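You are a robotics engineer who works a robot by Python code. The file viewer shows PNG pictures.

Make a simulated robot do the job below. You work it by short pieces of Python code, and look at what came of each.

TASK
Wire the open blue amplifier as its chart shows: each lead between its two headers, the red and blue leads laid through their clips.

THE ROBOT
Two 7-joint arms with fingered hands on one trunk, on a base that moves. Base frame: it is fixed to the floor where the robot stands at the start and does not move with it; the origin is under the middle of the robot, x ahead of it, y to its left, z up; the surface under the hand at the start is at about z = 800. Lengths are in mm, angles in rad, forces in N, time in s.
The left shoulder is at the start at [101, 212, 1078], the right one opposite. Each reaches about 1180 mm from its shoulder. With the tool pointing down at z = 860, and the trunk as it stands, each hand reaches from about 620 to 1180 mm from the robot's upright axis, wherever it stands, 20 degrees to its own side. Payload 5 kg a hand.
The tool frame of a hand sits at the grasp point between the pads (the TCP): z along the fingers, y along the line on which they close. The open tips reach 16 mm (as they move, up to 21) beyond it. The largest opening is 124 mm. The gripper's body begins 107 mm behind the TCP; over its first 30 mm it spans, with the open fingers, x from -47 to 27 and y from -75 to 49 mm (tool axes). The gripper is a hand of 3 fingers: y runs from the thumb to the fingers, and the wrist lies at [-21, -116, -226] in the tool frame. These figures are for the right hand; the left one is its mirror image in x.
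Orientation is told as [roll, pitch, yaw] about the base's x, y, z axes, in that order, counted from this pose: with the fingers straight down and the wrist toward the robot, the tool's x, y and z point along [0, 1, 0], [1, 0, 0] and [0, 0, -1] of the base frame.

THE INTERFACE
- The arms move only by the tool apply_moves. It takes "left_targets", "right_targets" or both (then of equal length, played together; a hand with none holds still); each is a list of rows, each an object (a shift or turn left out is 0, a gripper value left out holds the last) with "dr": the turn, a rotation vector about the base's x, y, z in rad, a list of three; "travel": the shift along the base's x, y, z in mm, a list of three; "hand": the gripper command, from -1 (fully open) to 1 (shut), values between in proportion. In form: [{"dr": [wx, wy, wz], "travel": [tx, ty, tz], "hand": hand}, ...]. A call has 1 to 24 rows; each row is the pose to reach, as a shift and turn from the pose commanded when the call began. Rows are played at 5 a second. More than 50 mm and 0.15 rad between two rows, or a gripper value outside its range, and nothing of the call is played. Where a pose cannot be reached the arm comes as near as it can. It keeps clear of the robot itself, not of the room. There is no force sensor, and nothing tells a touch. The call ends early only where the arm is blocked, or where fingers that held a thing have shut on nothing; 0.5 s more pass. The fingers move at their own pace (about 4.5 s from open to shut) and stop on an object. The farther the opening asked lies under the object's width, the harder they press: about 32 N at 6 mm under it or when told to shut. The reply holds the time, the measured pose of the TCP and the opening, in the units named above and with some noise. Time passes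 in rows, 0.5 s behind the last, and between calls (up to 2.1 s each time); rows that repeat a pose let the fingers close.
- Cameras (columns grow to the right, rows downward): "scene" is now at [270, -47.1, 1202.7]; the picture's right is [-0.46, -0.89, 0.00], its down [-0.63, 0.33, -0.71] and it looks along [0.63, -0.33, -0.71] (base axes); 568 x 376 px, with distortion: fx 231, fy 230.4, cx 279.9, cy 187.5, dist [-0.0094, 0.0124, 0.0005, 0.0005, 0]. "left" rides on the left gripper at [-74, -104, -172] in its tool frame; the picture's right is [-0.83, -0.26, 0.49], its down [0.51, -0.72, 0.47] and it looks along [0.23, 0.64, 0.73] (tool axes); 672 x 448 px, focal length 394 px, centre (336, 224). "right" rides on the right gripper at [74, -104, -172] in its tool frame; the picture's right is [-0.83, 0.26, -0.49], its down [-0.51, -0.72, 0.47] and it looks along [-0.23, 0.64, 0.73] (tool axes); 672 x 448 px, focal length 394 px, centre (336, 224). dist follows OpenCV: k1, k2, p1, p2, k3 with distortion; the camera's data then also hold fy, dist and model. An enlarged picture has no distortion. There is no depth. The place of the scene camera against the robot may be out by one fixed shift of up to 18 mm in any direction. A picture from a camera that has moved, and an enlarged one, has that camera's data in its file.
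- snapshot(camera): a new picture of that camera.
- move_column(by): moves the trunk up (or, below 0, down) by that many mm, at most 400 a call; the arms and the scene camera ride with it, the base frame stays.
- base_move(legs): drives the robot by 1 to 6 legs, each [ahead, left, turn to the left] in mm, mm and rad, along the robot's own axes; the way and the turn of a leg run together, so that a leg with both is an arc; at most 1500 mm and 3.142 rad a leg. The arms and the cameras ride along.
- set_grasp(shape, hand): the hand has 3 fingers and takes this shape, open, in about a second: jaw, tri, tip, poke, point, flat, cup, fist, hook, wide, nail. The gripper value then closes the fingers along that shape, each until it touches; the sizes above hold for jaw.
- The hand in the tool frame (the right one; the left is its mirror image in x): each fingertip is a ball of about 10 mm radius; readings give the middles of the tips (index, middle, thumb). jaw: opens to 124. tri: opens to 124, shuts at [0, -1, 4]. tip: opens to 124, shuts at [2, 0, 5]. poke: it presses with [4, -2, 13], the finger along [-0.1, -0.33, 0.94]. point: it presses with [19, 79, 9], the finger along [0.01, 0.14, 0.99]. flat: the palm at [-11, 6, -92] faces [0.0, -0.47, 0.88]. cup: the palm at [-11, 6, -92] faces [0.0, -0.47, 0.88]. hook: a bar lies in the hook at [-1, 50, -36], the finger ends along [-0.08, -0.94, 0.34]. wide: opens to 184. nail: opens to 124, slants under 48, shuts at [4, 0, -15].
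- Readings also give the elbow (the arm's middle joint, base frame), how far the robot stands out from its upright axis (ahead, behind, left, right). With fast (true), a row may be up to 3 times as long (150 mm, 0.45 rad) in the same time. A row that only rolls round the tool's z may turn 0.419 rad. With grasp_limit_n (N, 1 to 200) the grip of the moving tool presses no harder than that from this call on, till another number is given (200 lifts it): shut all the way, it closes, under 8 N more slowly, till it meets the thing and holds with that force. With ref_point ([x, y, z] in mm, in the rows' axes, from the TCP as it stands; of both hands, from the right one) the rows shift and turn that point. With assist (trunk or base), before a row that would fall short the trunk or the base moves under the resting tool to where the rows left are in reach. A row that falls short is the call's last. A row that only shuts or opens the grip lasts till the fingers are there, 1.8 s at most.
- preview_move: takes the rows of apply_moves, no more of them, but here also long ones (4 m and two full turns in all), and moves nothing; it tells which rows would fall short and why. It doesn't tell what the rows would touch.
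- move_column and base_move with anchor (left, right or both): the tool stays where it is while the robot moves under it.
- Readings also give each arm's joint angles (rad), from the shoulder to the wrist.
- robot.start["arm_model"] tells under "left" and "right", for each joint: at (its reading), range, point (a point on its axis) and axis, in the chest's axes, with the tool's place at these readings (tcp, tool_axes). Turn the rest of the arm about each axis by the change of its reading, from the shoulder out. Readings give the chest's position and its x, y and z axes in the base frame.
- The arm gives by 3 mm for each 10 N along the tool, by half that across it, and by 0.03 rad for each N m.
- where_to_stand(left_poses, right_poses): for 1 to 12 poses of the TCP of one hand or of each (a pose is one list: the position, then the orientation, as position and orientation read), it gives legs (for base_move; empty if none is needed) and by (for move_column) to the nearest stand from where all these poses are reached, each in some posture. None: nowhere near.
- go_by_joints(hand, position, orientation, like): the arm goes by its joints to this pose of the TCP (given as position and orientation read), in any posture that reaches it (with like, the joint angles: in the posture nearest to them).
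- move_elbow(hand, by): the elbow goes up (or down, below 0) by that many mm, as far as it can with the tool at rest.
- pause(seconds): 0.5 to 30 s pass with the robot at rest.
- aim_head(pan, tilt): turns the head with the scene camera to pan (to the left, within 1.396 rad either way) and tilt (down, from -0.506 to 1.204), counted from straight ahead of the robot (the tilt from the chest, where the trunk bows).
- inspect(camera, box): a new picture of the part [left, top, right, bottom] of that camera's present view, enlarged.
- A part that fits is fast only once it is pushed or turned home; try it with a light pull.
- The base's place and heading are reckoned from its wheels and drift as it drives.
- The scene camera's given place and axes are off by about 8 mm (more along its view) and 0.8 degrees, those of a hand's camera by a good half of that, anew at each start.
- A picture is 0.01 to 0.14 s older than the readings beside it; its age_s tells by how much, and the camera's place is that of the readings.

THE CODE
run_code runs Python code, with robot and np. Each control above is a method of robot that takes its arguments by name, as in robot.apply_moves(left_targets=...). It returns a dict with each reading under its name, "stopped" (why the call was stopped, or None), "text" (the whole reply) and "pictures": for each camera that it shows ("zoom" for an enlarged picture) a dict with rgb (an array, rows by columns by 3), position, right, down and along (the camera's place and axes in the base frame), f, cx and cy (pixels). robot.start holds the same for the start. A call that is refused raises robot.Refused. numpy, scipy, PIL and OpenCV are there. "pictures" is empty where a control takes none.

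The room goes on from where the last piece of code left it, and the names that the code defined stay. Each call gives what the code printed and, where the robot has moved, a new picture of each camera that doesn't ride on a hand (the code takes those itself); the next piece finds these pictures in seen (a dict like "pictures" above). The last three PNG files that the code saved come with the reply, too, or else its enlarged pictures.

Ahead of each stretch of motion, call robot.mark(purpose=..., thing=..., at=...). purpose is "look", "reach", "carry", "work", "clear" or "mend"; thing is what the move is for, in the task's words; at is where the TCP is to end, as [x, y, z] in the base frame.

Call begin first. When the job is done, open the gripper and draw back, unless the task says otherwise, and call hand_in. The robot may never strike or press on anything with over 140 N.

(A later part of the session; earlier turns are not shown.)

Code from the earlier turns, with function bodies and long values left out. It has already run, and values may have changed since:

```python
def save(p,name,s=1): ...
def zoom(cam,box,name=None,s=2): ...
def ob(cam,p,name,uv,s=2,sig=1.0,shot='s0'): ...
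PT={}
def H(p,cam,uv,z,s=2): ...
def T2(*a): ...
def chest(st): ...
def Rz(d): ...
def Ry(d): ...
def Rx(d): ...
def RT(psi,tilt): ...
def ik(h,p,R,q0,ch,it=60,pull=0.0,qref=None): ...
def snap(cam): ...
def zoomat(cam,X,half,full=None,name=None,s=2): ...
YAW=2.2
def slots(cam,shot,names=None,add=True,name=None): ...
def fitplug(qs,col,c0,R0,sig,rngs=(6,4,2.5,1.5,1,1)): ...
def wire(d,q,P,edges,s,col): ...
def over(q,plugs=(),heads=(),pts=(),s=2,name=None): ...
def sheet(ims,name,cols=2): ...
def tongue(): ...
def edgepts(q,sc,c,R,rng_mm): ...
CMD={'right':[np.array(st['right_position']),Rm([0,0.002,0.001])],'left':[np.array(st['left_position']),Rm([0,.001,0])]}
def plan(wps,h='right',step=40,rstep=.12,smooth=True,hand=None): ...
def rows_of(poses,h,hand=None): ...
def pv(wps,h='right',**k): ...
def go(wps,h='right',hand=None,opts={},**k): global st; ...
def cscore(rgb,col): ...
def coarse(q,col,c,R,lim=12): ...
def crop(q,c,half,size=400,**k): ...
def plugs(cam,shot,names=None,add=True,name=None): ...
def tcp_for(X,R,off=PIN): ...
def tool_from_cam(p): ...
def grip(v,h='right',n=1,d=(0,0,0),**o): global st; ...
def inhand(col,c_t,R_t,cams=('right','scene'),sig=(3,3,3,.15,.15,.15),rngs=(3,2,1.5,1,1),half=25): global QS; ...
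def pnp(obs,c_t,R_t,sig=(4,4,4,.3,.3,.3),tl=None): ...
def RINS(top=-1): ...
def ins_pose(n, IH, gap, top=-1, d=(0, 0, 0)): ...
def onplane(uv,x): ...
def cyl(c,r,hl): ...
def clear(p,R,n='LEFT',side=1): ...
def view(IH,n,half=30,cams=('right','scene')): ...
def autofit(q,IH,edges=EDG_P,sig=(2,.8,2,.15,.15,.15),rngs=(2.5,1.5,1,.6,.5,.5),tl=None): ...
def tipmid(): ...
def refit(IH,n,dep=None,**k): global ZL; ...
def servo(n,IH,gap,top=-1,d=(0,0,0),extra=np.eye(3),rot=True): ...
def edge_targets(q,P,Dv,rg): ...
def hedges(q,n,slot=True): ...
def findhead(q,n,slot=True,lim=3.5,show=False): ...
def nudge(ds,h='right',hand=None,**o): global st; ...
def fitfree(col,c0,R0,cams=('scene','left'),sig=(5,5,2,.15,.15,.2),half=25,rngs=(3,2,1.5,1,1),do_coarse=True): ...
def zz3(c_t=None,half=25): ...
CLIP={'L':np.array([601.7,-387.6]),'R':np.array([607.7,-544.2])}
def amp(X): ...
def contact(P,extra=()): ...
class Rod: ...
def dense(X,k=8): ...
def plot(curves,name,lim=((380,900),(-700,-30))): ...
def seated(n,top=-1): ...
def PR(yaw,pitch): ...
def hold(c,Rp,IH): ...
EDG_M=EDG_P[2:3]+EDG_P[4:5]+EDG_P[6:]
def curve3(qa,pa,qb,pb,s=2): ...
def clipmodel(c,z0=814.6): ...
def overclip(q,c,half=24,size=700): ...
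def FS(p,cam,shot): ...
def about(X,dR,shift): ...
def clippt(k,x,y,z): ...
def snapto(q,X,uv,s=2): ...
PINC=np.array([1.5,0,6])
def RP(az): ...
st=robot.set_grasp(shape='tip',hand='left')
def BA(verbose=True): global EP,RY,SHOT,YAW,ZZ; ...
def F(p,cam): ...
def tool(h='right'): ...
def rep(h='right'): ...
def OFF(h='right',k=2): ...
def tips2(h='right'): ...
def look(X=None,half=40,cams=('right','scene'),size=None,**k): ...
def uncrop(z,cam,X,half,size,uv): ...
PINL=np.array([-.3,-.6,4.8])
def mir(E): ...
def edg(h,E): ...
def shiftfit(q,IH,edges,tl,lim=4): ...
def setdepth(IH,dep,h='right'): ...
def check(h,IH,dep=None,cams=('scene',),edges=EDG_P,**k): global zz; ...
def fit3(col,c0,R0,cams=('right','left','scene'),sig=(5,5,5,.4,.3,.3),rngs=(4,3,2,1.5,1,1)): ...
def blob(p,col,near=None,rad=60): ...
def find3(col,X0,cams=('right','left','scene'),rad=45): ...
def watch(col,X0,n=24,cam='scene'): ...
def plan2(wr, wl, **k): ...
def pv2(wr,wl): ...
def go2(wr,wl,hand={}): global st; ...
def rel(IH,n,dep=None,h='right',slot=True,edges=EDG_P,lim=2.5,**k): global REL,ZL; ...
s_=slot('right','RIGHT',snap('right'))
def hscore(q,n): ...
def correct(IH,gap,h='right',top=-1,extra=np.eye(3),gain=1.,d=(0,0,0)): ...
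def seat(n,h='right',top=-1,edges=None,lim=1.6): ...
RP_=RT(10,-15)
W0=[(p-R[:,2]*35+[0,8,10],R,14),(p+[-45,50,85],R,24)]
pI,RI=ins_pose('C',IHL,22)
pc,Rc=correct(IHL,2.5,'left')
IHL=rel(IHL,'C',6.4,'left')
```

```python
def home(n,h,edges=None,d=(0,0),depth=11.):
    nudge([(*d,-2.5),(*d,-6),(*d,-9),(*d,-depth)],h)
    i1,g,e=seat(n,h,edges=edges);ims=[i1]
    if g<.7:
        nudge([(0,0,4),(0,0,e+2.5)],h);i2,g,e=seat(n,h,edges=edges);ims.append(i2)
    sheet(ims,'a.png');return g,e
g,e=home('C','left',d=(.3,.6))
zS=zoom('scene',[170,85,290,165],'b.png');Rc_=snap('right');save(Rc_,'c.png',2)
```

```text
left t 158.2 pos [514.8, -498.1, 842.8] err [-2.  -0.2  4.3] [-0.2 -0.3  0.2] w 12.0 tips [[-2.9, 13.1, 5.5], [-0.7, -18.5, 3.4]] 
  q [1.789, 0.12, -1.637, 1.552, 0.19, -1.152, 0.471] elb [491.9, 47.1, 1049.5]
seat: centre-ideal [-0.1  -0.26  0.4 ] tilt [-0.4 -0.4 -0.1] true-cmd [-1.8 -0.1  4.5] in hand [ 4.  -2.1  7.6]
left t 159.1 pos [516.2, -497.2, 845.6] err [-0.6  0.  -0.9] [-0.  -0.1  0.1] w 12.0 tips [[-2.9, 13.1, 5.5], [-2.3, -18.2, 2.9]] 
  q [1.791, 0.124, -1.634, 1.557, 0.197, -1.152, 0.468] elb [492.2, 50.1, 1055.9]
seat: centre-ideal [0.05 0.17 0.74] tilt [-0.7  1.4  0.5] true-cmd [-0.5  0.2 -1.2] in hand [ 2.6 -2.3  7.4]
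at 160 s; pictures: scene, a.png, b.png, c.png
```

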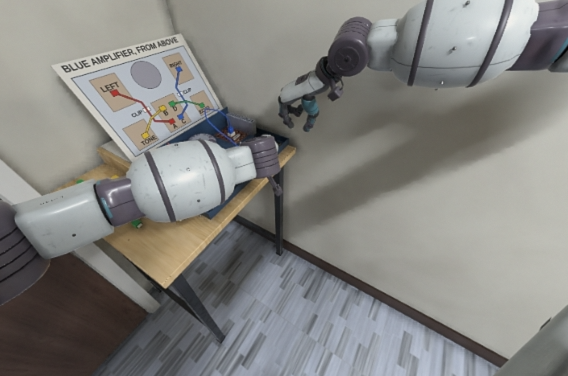

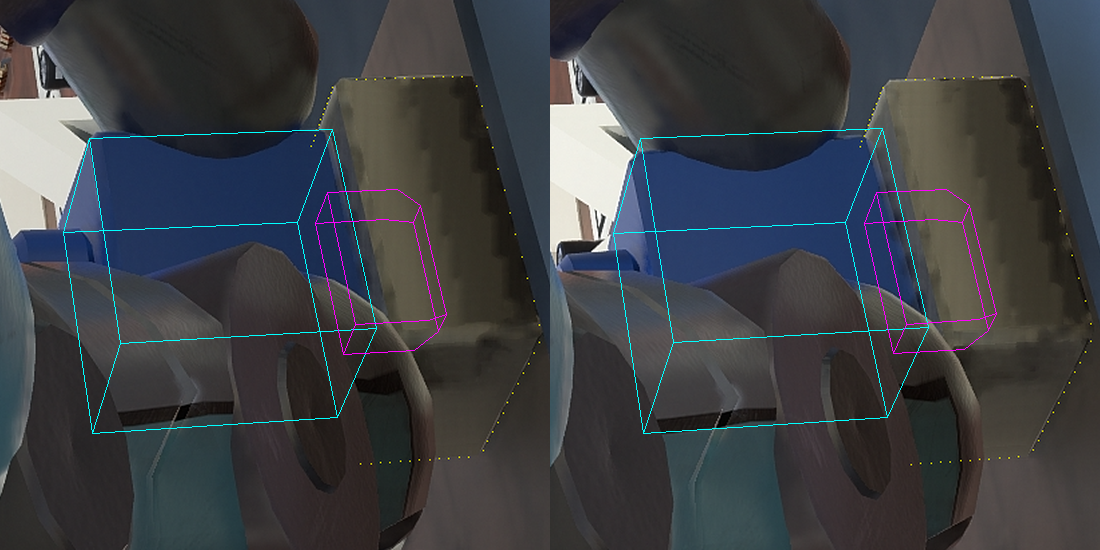

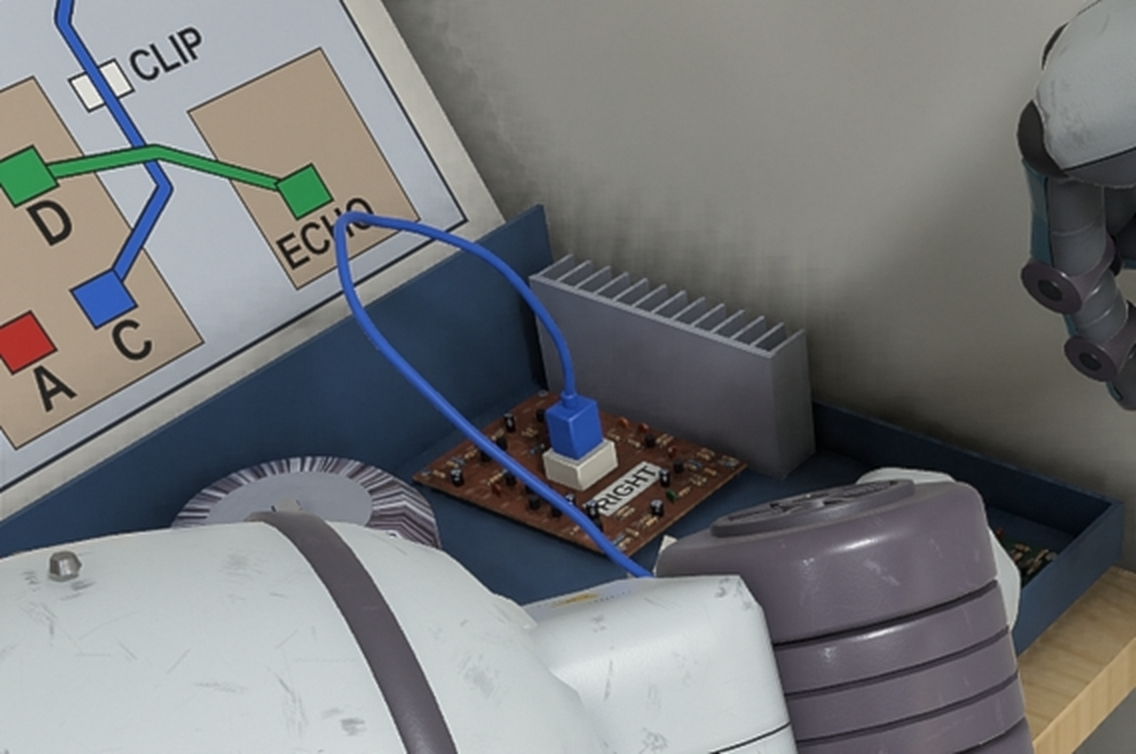

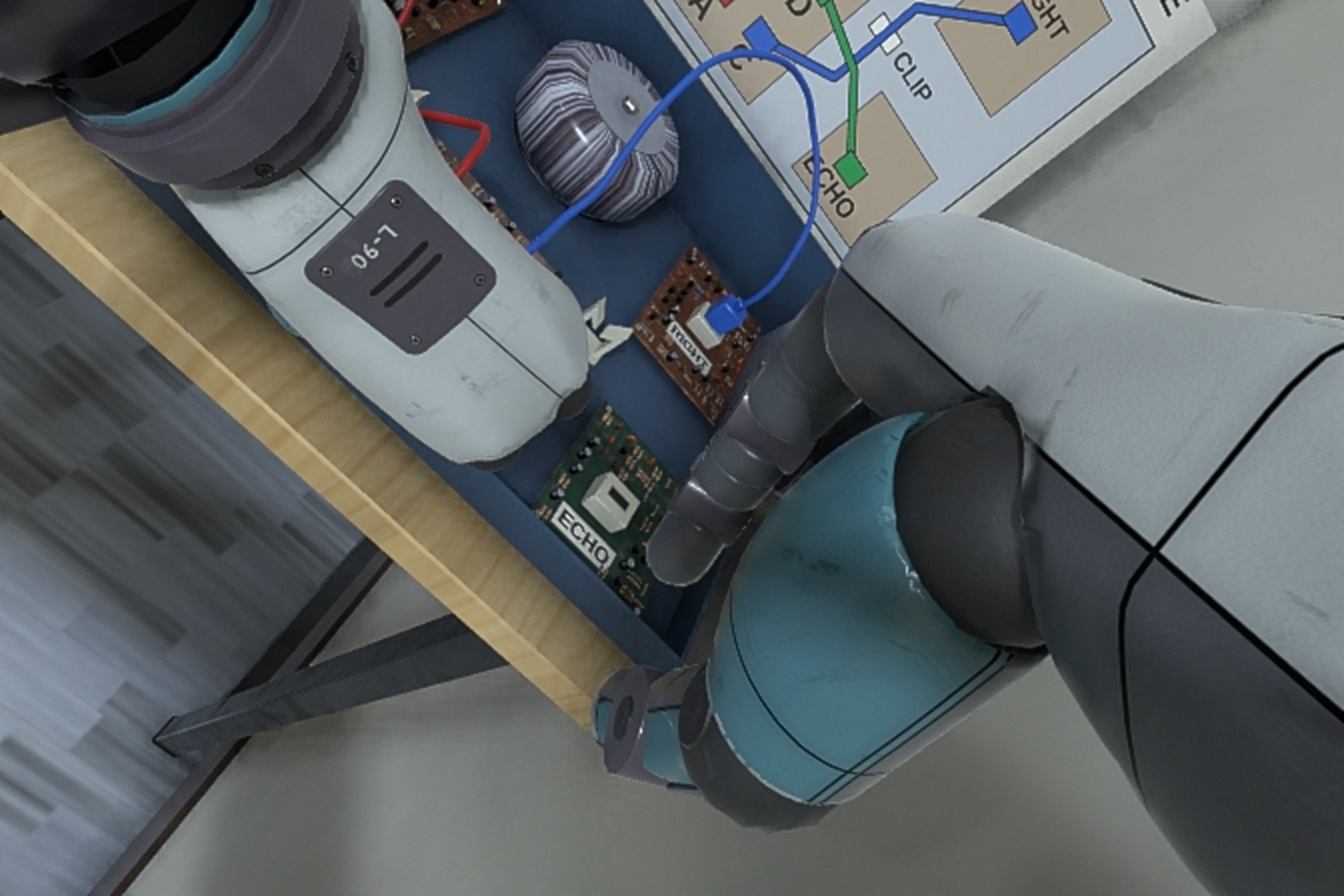

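```python
import inspect as _i
robot.mark(purpose='work',thing='blue lead plug in header C (light pull)',at=[517,-497,847.6])
nudge([np.array((0,0,1.6))],'left')
im,g,e=seat('C','left');sheet([im],'a.png');print(g,e)
```

```text
left t 160.6 pos [517.2, -497.0, 846.6] err [-0.4 -0.  -1.9] [0.  0.  0.1] w 11.9 tips [[-2.9, 13.1, 5.5], [-3.0, -17.0, 3.1]] 
  q [1.798, 0.122, -1.642, 1.553, 0.204, -1.15, 0.475] elb [493.6, 46.7, 1058.9]
seat: centre-ideal [0.   0.04 0.69] tilt [-0.7  0.   0.6] true-cmd [-0.3  0.2 -2.1] in hand [ 1.8 -2.3  7.7]
0.6892384440993737 -2.10445455405727
at 161 s; pictures: scene, a.png
```

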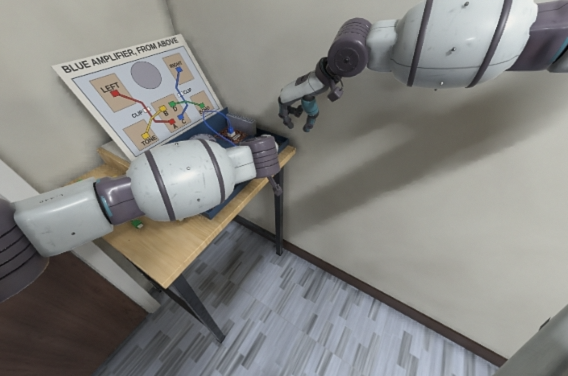

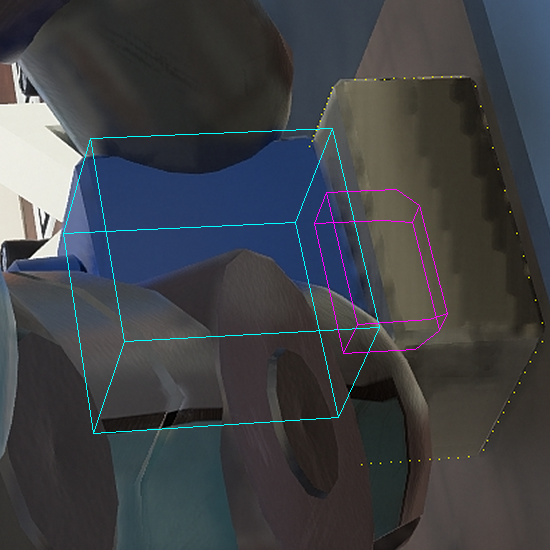

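```python
robot.mark(purpose='clear',thing='blue lead plug in header C',at=[455,-470,915])
grip(.57,'left',1,np.array((0,0,-2.)))
p0,R0=CMD['left']
go([(p0+[-28,1,22],None,14),(np.array([455,-470,915.]),None,30)],'left')
zS=zoomat('scene',np.array([610,-500,900.]),190,name='a.png')
Rc_=snap('right');save(Rc_,'b.png',2)
Lc_=snap('left');save(Lc_,'c.png',2)
```

```text
left t 161.5 pos [516.8, -497.3, 846.7] err [-0.6 -0.3  0.6] [-0.1 -0.2  0.1] w 15.6 tips [[-2.9, 16.0, 4.9], [-3.3, -20.1, 4.0]] 
  q [1.798, 0.122, -1.642, 1.553, 0.201, -1.15, 0.476] elb [493.6, 46.7, 1058.9]
left t 163.6 pos [454.7, -470.4, 913.7] err [-0.4  0.3 -1.1] [ 0.1  0.1 -0. ] w 28.3 tips [[-2.7, 23.3, 4.9], [0.0, -23.5, 3.3]] 
  q [1.847, 0.136, -1.595, 1.758, 0.26, -1.342, 0.466] elb [502.7, 52.2, 1083.7]
at 164 s; pictures: scene, a.png, b.png, c.png
```

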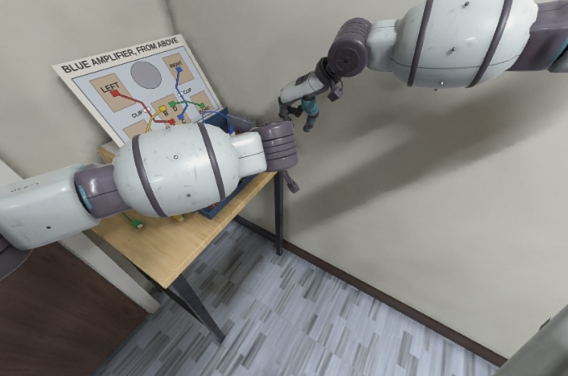

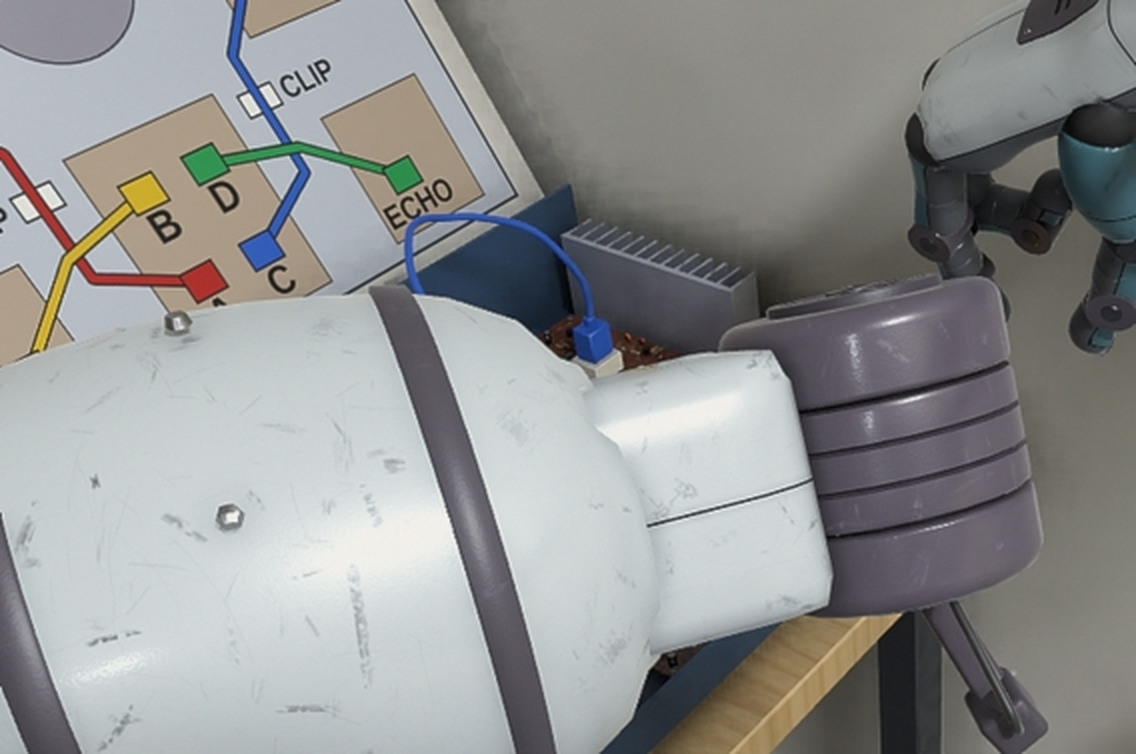

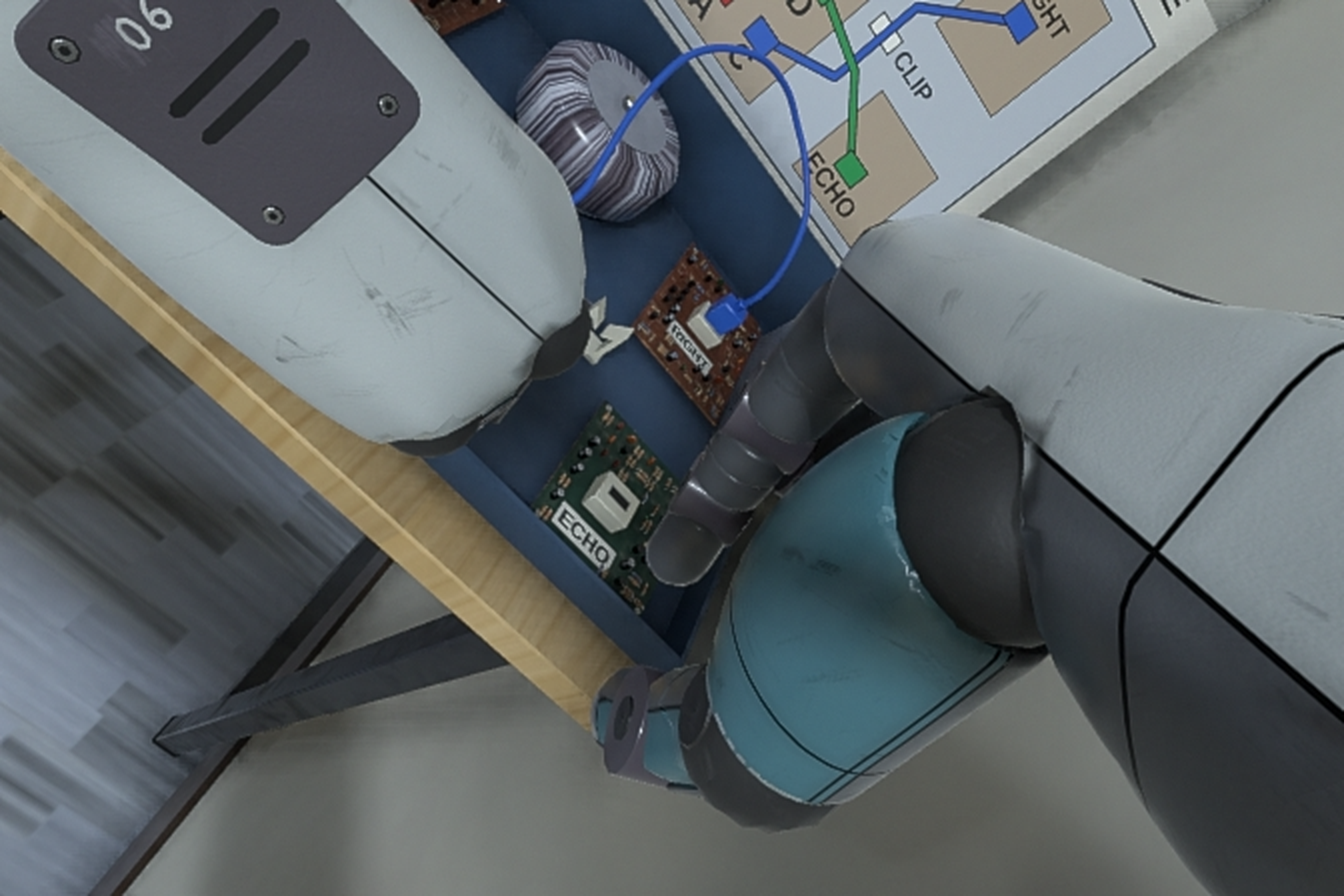

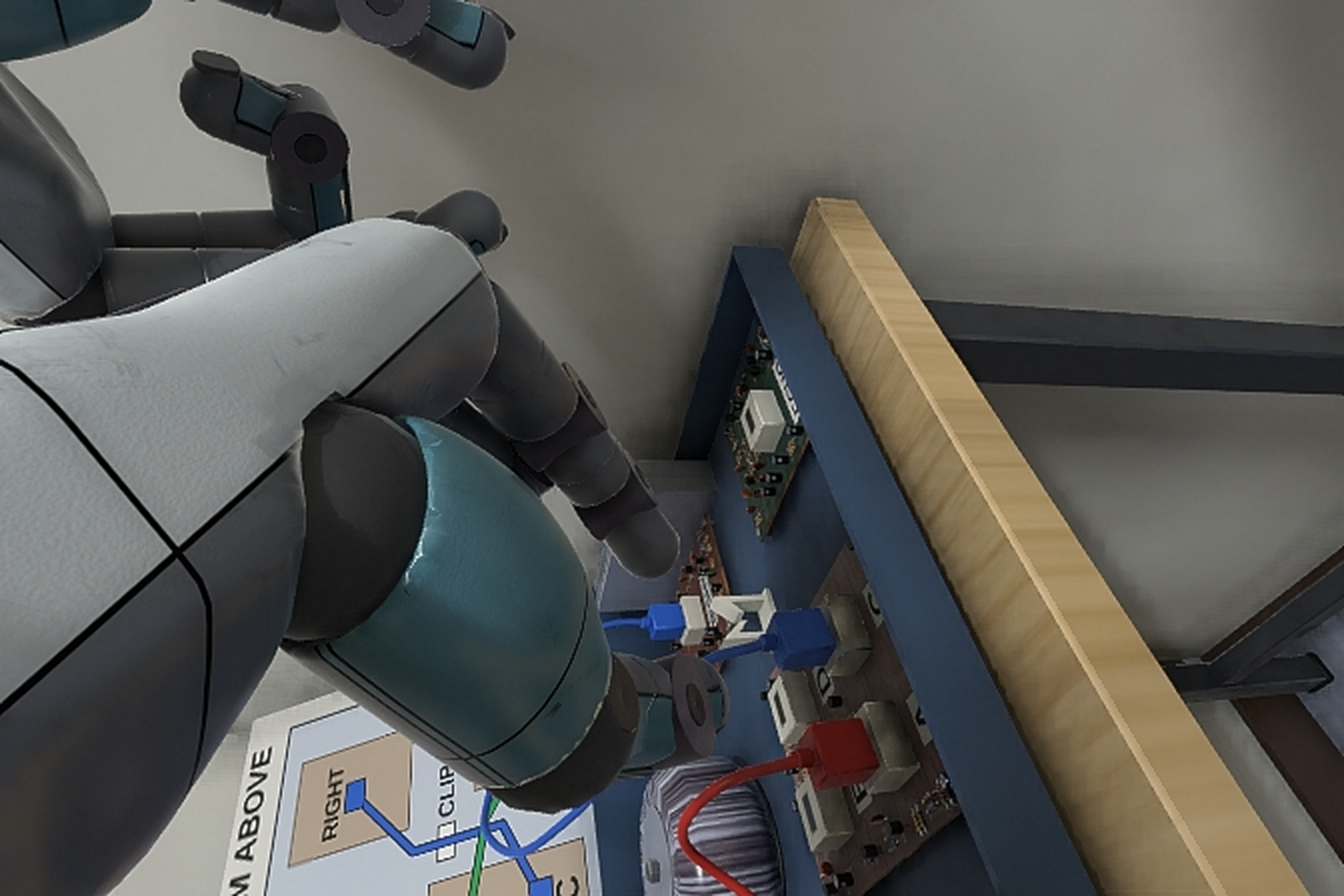

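```python
Rpk=RT(YAW-90,-45)
print(PT.keys())
gN=np.array([625,-138,812.])
pk=tcp_for(gN,Rpk,PINL);hov=pk-Rpk[:,2]*55+[0,0,12]
W=[(np.array([470,-420,965.]),None,40),(np.array([590,-220,965.]),RT(YAW-90,-20),45),(hov,Rpk,35)]
pv(W,'left');print(hov)
```

```text
dict_keys(['LEFT', 'blueF_fl', 'blueF_fr', 'blueF_nl', 'blueF_nr', 'bolt', 'clipLb', 'greenF_fl', 'greenF_fr', 'greenF_nl', 'greenF_nr', 'knot1', 'li', 'lt', 'plate', 'redF_fl', 'redF_fr', 'redF_nl', 'redF_nr', 'ri', 'rm', 'rt', 'scrLfr', 'tbox', 'tfl', 'yelF_fl', 'yelF_fr', 'yelF_nl', 'yelF_nr', 'A', 'B', 'C', 'D', 'TONE', 'RIGHT', 'ECHO', 'yelN', 'greenN', 'redF', 'greenF', 'blueF', 'yelF', 'redN', 'blueN', 'own2', 'ri2', 'rt2', 'li7', 'own7'])
18 every row is in reach
left fingertips at the last pose, as now bent (base frame): [[663.0, -160.0, 864.0], [717.0, -131.0, 898.0], [665.0, -113.0, 864.0]]
[ 667.495 -137.278  866.073]
at 164 s; pictures: scene
```

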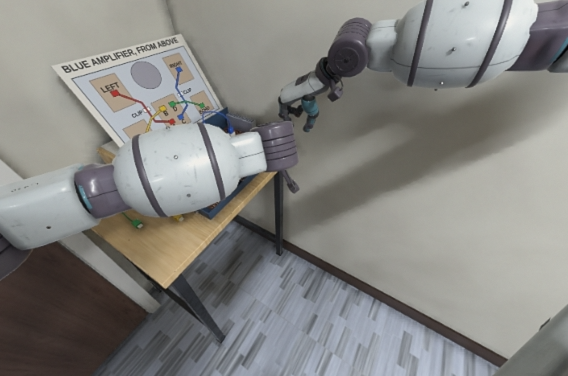

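```python
W=[(np.array([460,-420,955.]),None,40),(np.array([520,-280,950.]),RT(YAW-90,15),45),(np.array([595,-185,915.]),RT(YAW-90,-12),40)]
robot.mark(purpose='reach',thing='green lead (wait above its plug)',at=[595,-185,915])
go(W,'left',hand=.36)
zS=zoomat('scene',np.array([620,-500,890.]),130,name='a.png')
zR=zoomat('right',np.array([620,-520,880.]),150,name='b.png')
zL=zoomat('left',np.array([620,-500,890.]),150,name='c.png')
```

```text
left t 166.5 pos [595.8, -186.1, 914.6] err [ 1.2 -1.1  0.1] [-0.1 -0.  -0.1] w 38.8 tips [[-1.5, 29.6, 5.3], [0.1, -30.9, 3.4]] 
  q [1.738, 0.771, -1.22, 1.691, 1.644, -1.091, -0.173] elb [532.8, 351.7, 1087.2]
at 167 s; pictures: scene, a.png, b.png, c.png
```

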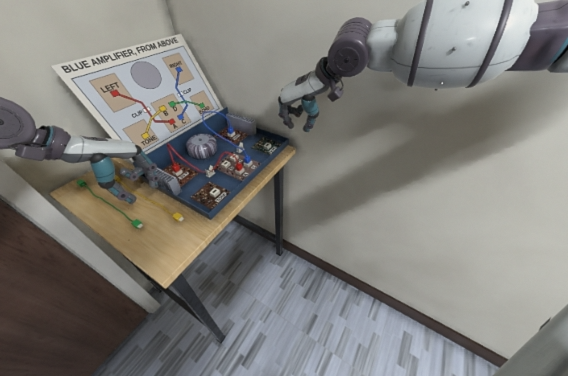

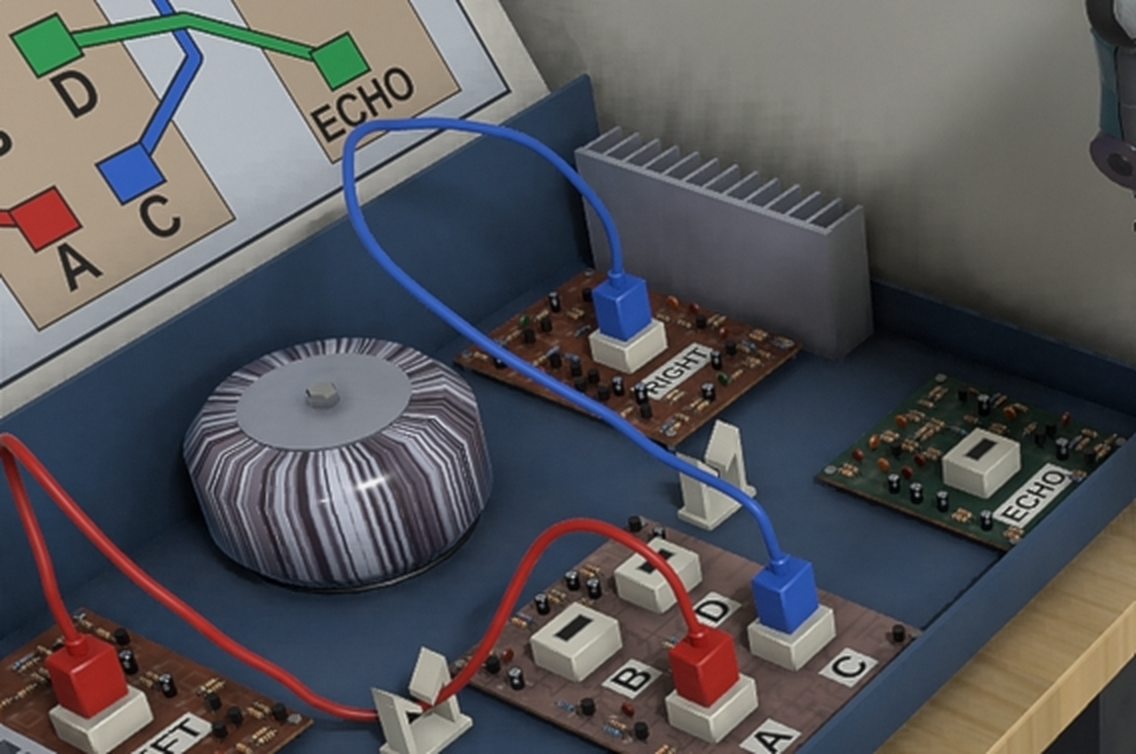

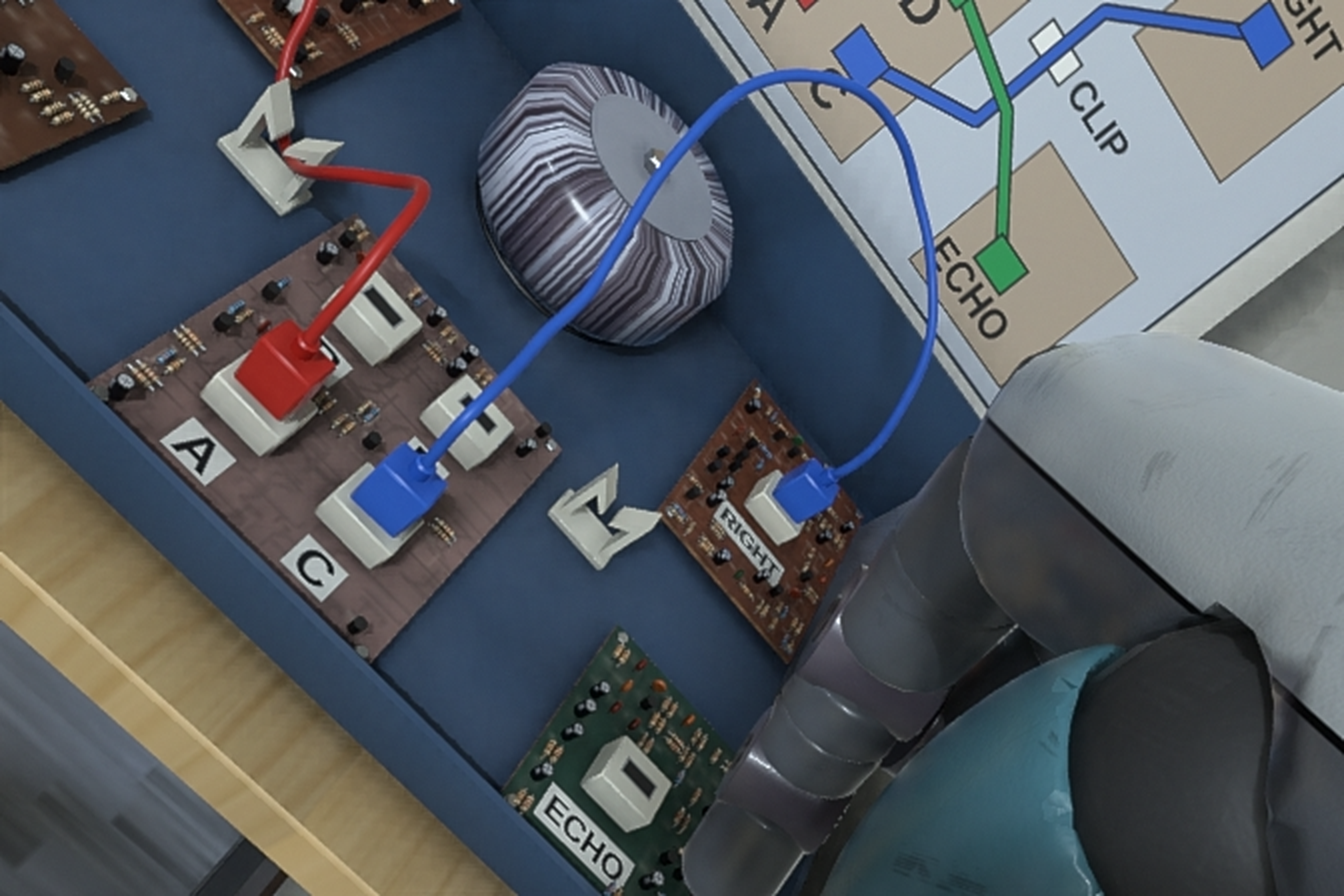

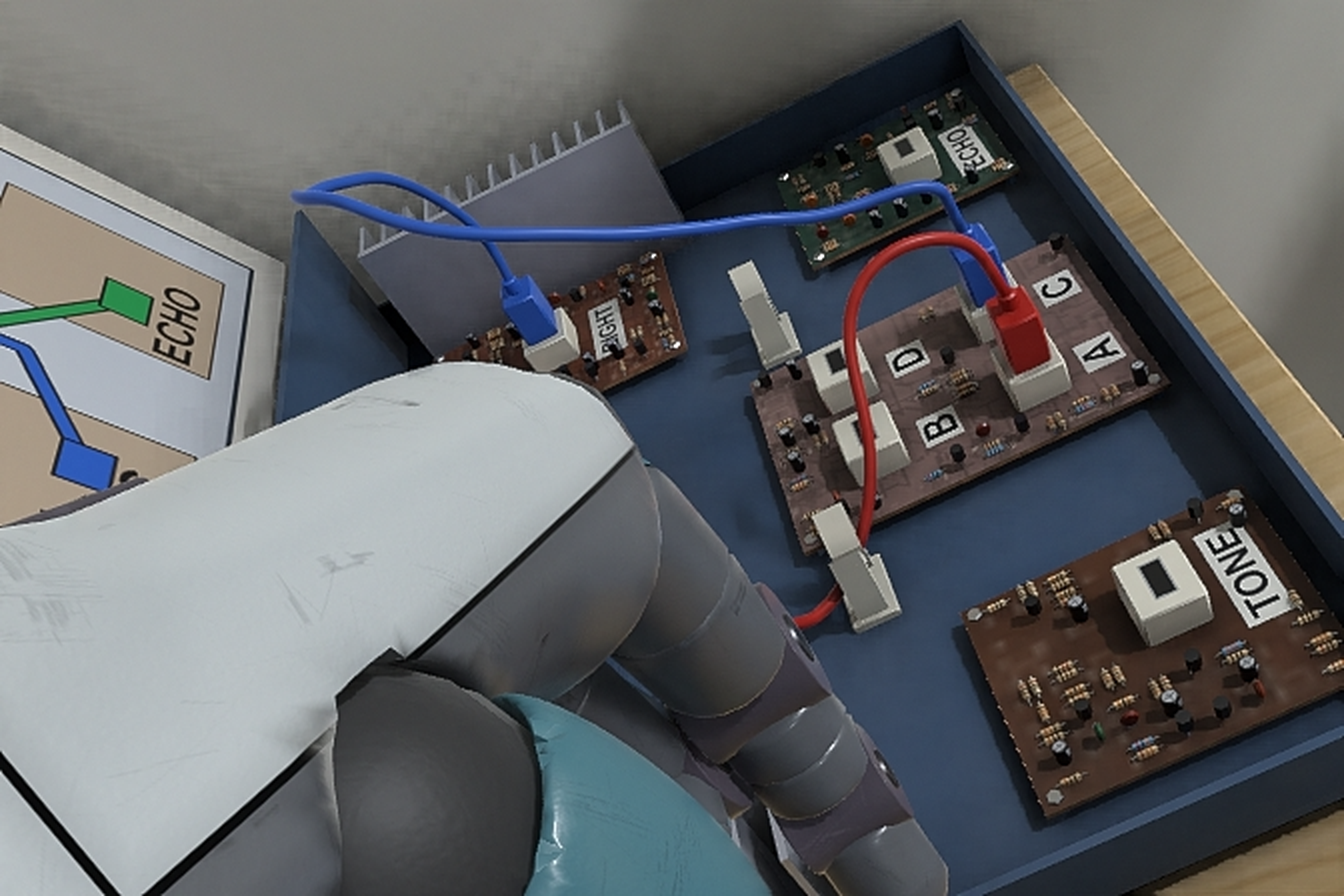

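```python
pS=[(782,562),(770,535),(755,508),(725,487),(680,465),(640,440),(600,412),(560,390),(510,360),(470,332),(430,302),(395,272),(365,237),(351,200),(349,160),(360,133),(400,124),(450,124),(500,132),(545,153),(580,183),(606,220),(617,272)]
pR=[(428,462),(460,426),(500,385),(550,330),(585,297),(615,250),(645,200),(680,150),(720,106),(760,82),(800,75),(840,82),(880,105),(905,145),(922,210),(932,280),(930,345),(910,395),(880,442),(835,475)]
pL=[(964,230),(950,200),(935,188),(900,191),(860,205),(820,216),(760,219),(700,227),(640,233),(560,236),(490,235),(430,230),(380,215),(340,200),(298,197),(330,185),(370,178),(410,185),(460,213),(490,245),(512,285)]
qS,qR,qL=F(zS,'scene'),F(zR,'right'),F(zL,'left')
c1=curve3(qR,pR,qL,pL);c2=curve3(qR,pR,qS,pS)
for c in (c1,c2):
    s=np.r_[0,np.cumsum(np.linalg.norm(np.diff(c,axis=0),axis=1))];d=np.gradient(c,axis=0)
    print(np.c_[s,c,np.degrees(np.arctan2(d[:,1],d[:,0])),np.degrees(np.arctan2(d[:,2],np.hypot(d[:,0],d[:,1])))].round(1))
print(T2((zS,'scene',pS[0],2),(zR,'right',pR[0],2),(zL,'left',pL[0],2)),T2((zS,'scene',pS[-1],2),(zR,'right',pR[-1],2),(zL,'left',pL[-1],2)))
print(CLIP)
```

```text
[[   0.   528.2 -491.   873.7    6.5   35.1]
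 [  16.3  541.5 -489.4  883.1    6.1   19.8]
 [  44.   568.5 -486.7  888.3    4.9   15.7]
 [  60.3  583.4 -485.9  894.9   10.4   25.1]
 [  78.8  599.3 -481.   903.    17.9   26.4]
 [  98.2  615.7 -475.4  911.8   16.8   27.6]
 [ 119.3  633.7 -470.6  921.8   11.6   28.7]
 [ 140.4  651.9 -468.   932.     1.3   27.7]
 [ 159.   668.5 -469.9  940.1  -14.9   25.5]
 [ 174.8  681.6 -475.8  946.7  -32.5   22.3]
 [ 190.6  693.  -485.4  951.9  -43.3   11.5]
 [ 210.2  706.6 -499.5  953.7  -52.7   -3.1]
 [ 229.2  715.9 -515.5  949.9  -75.7  -16.8]
 [ 252.2  716.3 -537.2  942.   -93.1  -22.5]
 [ 277.2  713.5 -559.7  931.6 -100.8  -28.7]
 [ 300.7  708.3 -578.8  918.8 -110.3  -41.3]
 [ 320.6  702.4 -589.8  903.3 -116.6  -57.8]
 [ 343.   698.3 -598.8  883.3 -105.8  -75.6]
 [ 369.2  699.1 -601.3  857.2  -71.1  -84.3]]
[[   0.   524.1 -492.9  859.    23.8   72. ]
 [  15.2  528.4 -491.   873.4   10.1   49.3]
 [  32.1  543.1 -489.5  881.6    6.    19. ]
 [  59.2  569.4 -486.7  887.6    4.8   14.7]
 [  76.8  586.2 -485.8  892.9    9.9   21.9]
 [  95.4  602.2 -481.   901.    17.9   27. ]
 [ 115.1  618.6 -475.4  910.3   17.9   30.9]
 [ 134.9  634.4 -470.6  921.2   12.3   31.8]
 [ 156.   652.5 -468.   931.8    1.3   28.2]
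 [ 174.3  668.9 -469.8  939.7  -15.1   26.3]
 [ 190.1  681.7 -475.8  946.7  -33.8   23.9]
 [ 205.3  692.2 -485.4  952.2  -48.9   15.5]
 [ 222.8  702.2 -499.4  955.4  -68.3  -16.7]
 [ 293.3  722.4 -561.   927.8  -80.4  -26. ]
 [ 317.1  715.8 -580.3  915.4 -121.1  -36.9]
 [ 337.2  704.7 -590.4  902.  -130.9  -52.9]
 [ 359.1  699.6 -599.1  882.6 -121.8  -74.2]
 [ 383.9  698.1 -601.   857.9 -127.   -84.5]]
(array([ 524.899, -493.457,  856.952]), [2.43, 1.11, 1.64]) (array([ 699.334, -601.429,  855.821]), [0.76, 0.93, 0.36])
{'L': array([ 600.029, -391.209]), 'R': array([ 606.622, -548.256])}
at 167 s; pictures: none, as the robot has not moved
```

```python
def cordR(yaw,slope,roll,pitch=0):
    d=Rz(yaw)@np.array([np.cos(np.radians(slope)),0,np.sin(np.radians(slope))])
    z=Rz(yaw)@Rx(-roll)@Ry(pitch)@np.array([0,0,-1.]);y=np.cross(d,z);y/=np.linalg.norm(y)
    return np.array([np.cross(y,z),y,z]).T,d
Pc=np.array([670.5,-470.5,940.8]);Rg,dc=cordR(-17,25.5,12);print(Rg)
pg=tcp_for(Pc,Rg,PINC)
Rf,_=cordR(YAW+6,25.5,12);pf=tcp_for(clippt('R',26,0,828),Rf,PINC)
q=np.array(st['right_joint angles']);ch=chest(st)
for p,R in [(pg,Rg),(pf,Rf)]:
    q,e,m,P=ik('right',p,R,q,ch);print(q,e,m,'elbow',P[3],'wrist',P[5])
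W=[(np.array([520,-530,1000.]),None,45),(pg-Rg[:,2]*32,Rg,40)]
W=[(np.array([610,-485,1005.]),RT(62,-5),40),(pg-Rg[:,2]*30,Rg,25)]
pv(W+[(pg,Rg),(pf+[0,0,40],Rf),(pf,Rf)])
S=snap('scene')
for uv in [(330,272),(450,326),(540,370),(250,235)]: print(H(S,'scene',uv,0,1))
```

```text
[[-0.923  0.379 -0.061]
 [ 0.383  0.902 -0.199]
 [-0.021 -0.207 -0.978]]
[ 2.168  0.322 -1.825  0.718  2.217 -1.35  -1.371] 3.598148272985631e-05 0.6450467671188376 elbow [ 228.899 -449.998 1226.794] wrist [ 661.827 -537.617 1191.637]
[ 1.978  0.136 -1.813  0.156  2.195 -1.624 -2.116] 0.0034393425310958944 0.1210074841964281 elbow [ 279.868 -377.665 1137.81 ] wrist [ 651.749 -611.329 1079.049]
18 every row is in reach
right fingertips at the last pose, as now bent (base frame): [[632.0, -523.0, 823.0], [644.0, -537.0, 890.0], [635.0, -570.0, 836.0]]
[ 185.897 -715.438    0.   ]
[-436.244 -797.306    0.   ]
[-774.87  -831.736    0.   ]
[ 742.938 -650.166    0.   ]
at 167 s; pictures: scene
```

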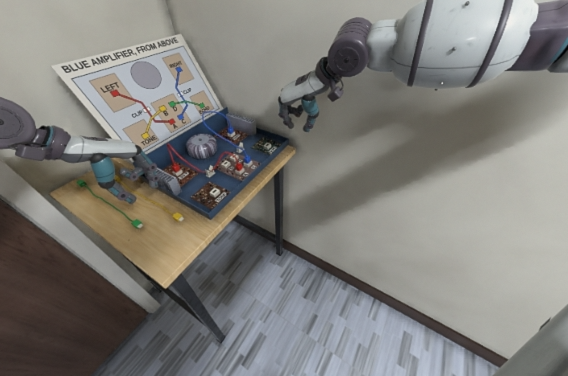

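```python
Rg,dc=cordR(-17,25.5,11,-14);pg=tcp_for(Pc,Rg,PINC)
Rf,_=cordR(YAW+6,25.5,11,-14);pf=tcp_for(clippt('R',26,0,828),Rf,PINC)
q=np.array(st['right_joint angles']);ch=chest(st)
for p,R in [(pg,Rg),(pf,Rf)]:
    q,e,m,P=ik('right',p,R,q,ch);print(q,e,m,'elbow',P[3],'wrist',P[5])
W=[(np.array([610,-480,1000.]),RT(62,-14),40),(pg-Rg[:,2]*26,Rg,25)]
robot.mark(purpose='reach',thing='blue lead (its middle)',at=list(map(float,pg)))
go(W,'right',hand=.62)
zz=look(Pc+[0,0,10],45,('right','left','scene'),500,pts=list(tips2())+[Pc])
```

```text
[ 2.184  0.493 -1.798  1.041  2.131 -1.081 -1.388] 0.0006384783219215795 0.7317357686712889 elbow [ 167.863 -505.067 1232.949] wrist [ 608.052 -526.308 1186.909]
[ 2.     0.446 -1.724  0.714  2.203 -1.34  -2.077] 0.0007503887156355373 0.6597975418943496 elbow [ 184.713 -489.952 1154.406] wrist [ 599.297 -624.192 1074.143]
right t 169.5 pos [666.4, -461.8, 971.8] err [0.2 1.  0.3] [ 0.4  0.  -0.2] w 23.3 tips [[2.1, 21.0, 4.9], [-0.1, -23.0, 3.5]] 
  q [2.19, 0.513, -1.744, 1.084, 2.086, -1.112, -1.337] elb [162.1, -507.2, 1236.7]
at 169 s; pictures: scene, d.png
```

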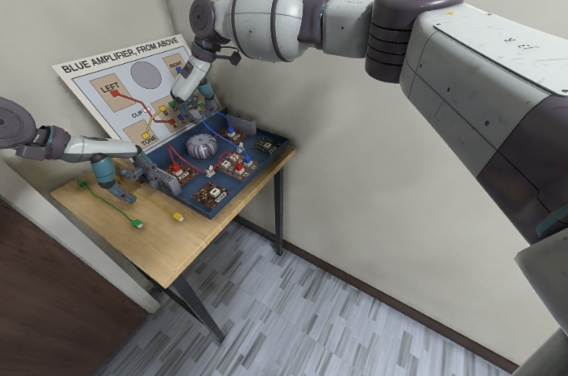

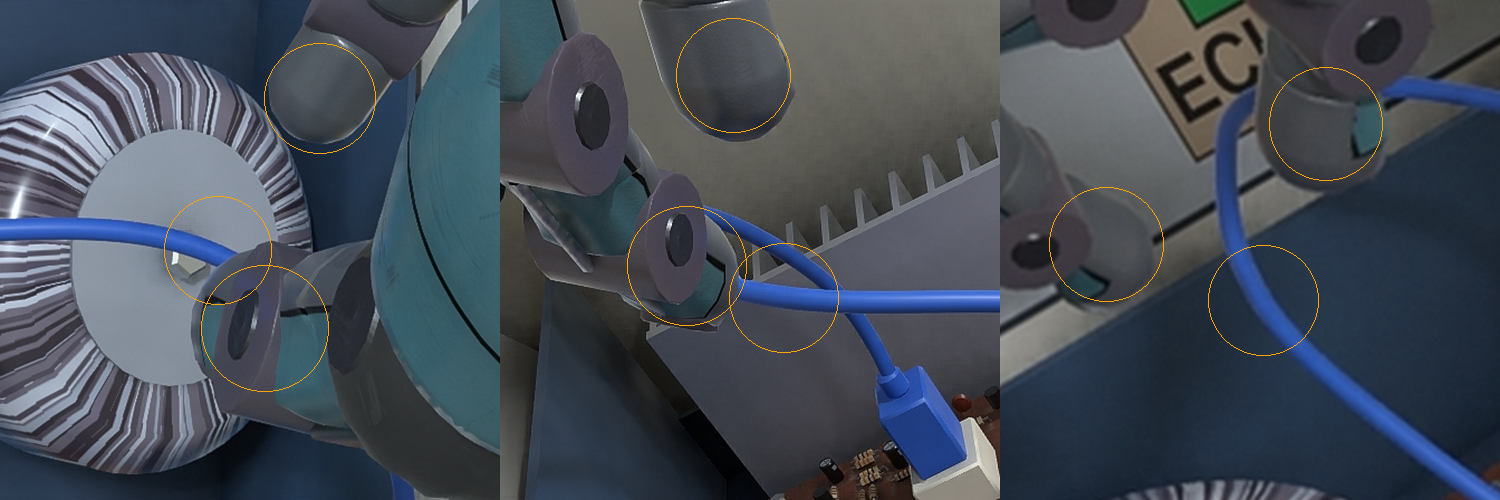

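```python
go([(pg-OFF('right',1)*.6,Rg,12)],'right',hand=.74,smooth=False)
T=tips2();print(T,T.mean(0)-Pc)
zz=look(Pc+[0,0,5],35,('right','left','scene'),500,pts=list(T))
```

```text
right t 170.5 pos [670.0, -468.6, 945.4] err [ 0.8  1.1 -1.3] [ 0.3 -0.1 -0.2] w 16.1 tips [[3.4, 11.0, 3.0], [0.0, -12.5, 1.8]] 
  q [2.162, 0.501, -1.758, 1.047, 2.1, -1.089, -1.375] elb [168.1, -506.5, 1224.9]
[[ 674.449 -458.817  940.01 ]
 [ 668.69  -481.12   945.9  ]] [1.069 0.532 2.155]
at 171 s; pictures: scene, d.png
```

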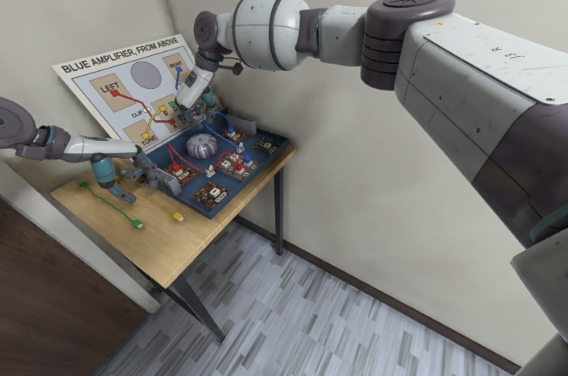

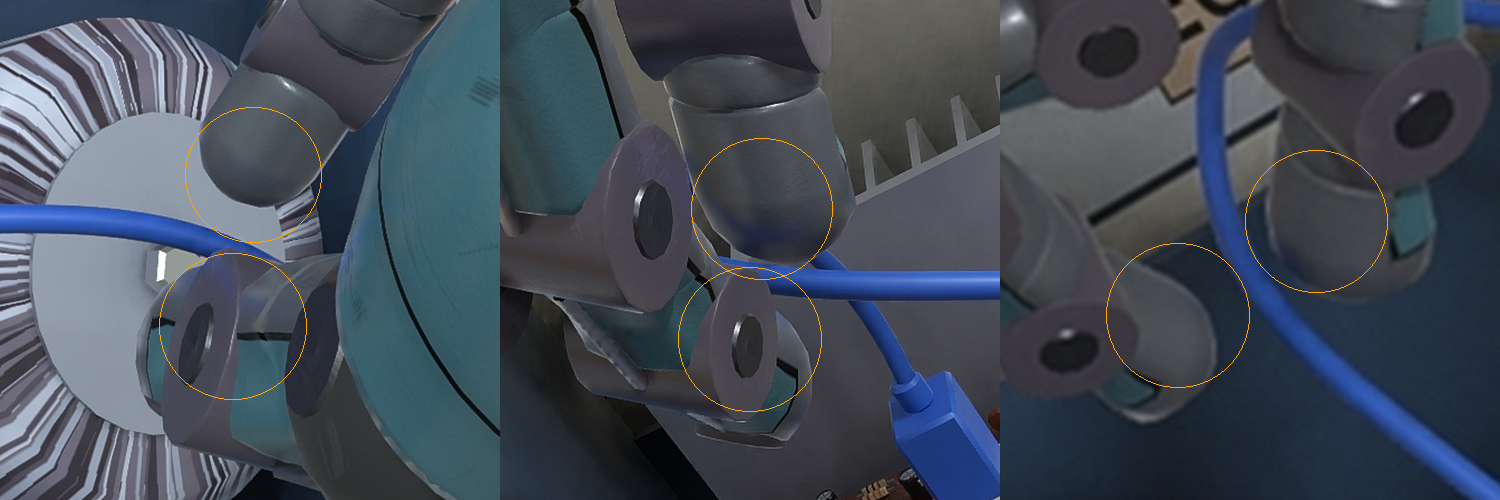

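```python
grip(1,'right',2,np.array((0,0,-.3)),grasp_limit_n=25)
T=tips2();print(T,T.mean(0)-Pc)
zz=look(Pc+[0,0,5],35,('right','left','scene'),500,pts=list(T))
```

```text
right t 172.0 pos [669.8, -468.3, 945.8] err [ 0.7  1.4 -0.6] [ 0.3 -0.1 -0.2] w 0.0 tips [[2.5, 7.5, 5.5], [0.5, -8.2, 4.3]] 
  q [2.164, 0.501, -1.759, 1.047, 2.1, -1.089, -1.374] elb [165.3, -508.6, 1224.3]
[[ 674.352 -462.858  938.645]
 [ 670.186 -477.572  942.894]] [ 1.769  0.285 -0.031]
at 172 s; pictures: scene, d.png
```

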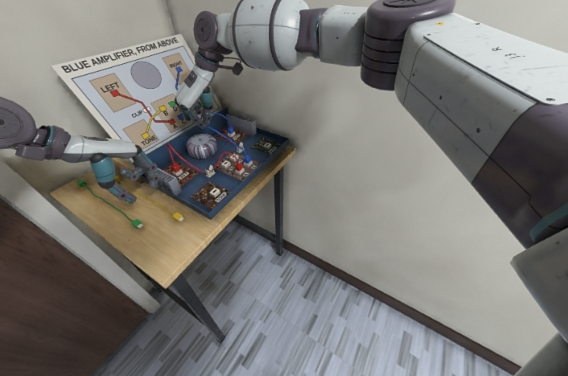

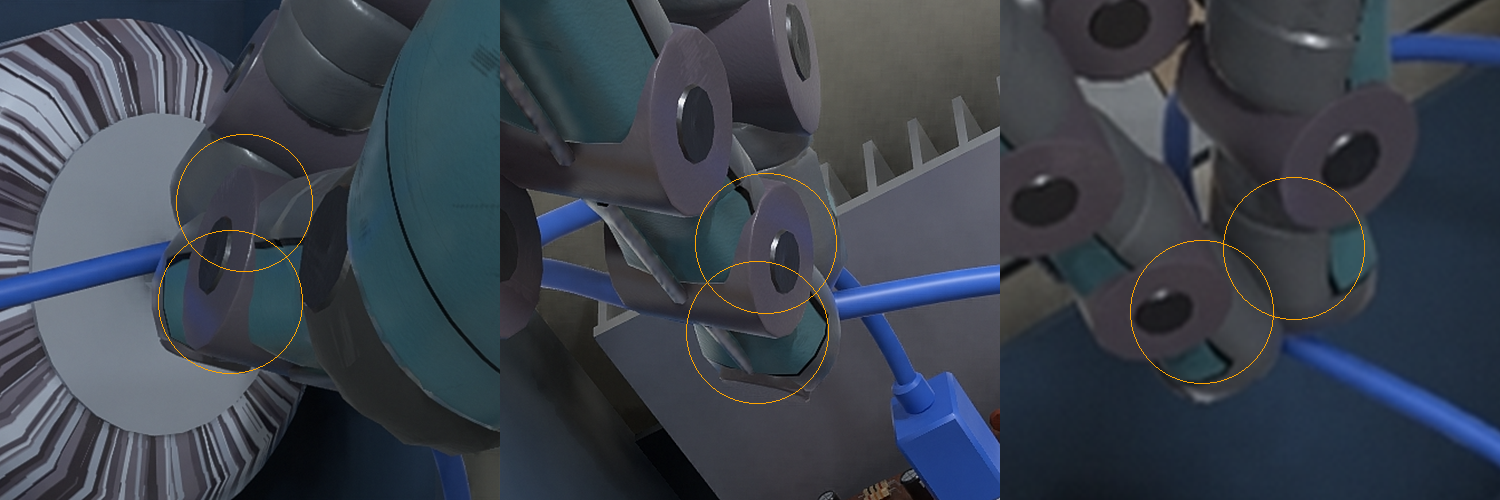

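```python
zS=zoomat('scene',Pc+[-15,-10,-5],65,name='a.png')
zR=zoomat('right',Pc+[-15,-10,-5],55,name='b.png')
zL=zoomat('left',Pc+[-5,-10,-5],55,name='c.png')
```

```text
at 172 s; pictures: a.png, b.png, c.png
```

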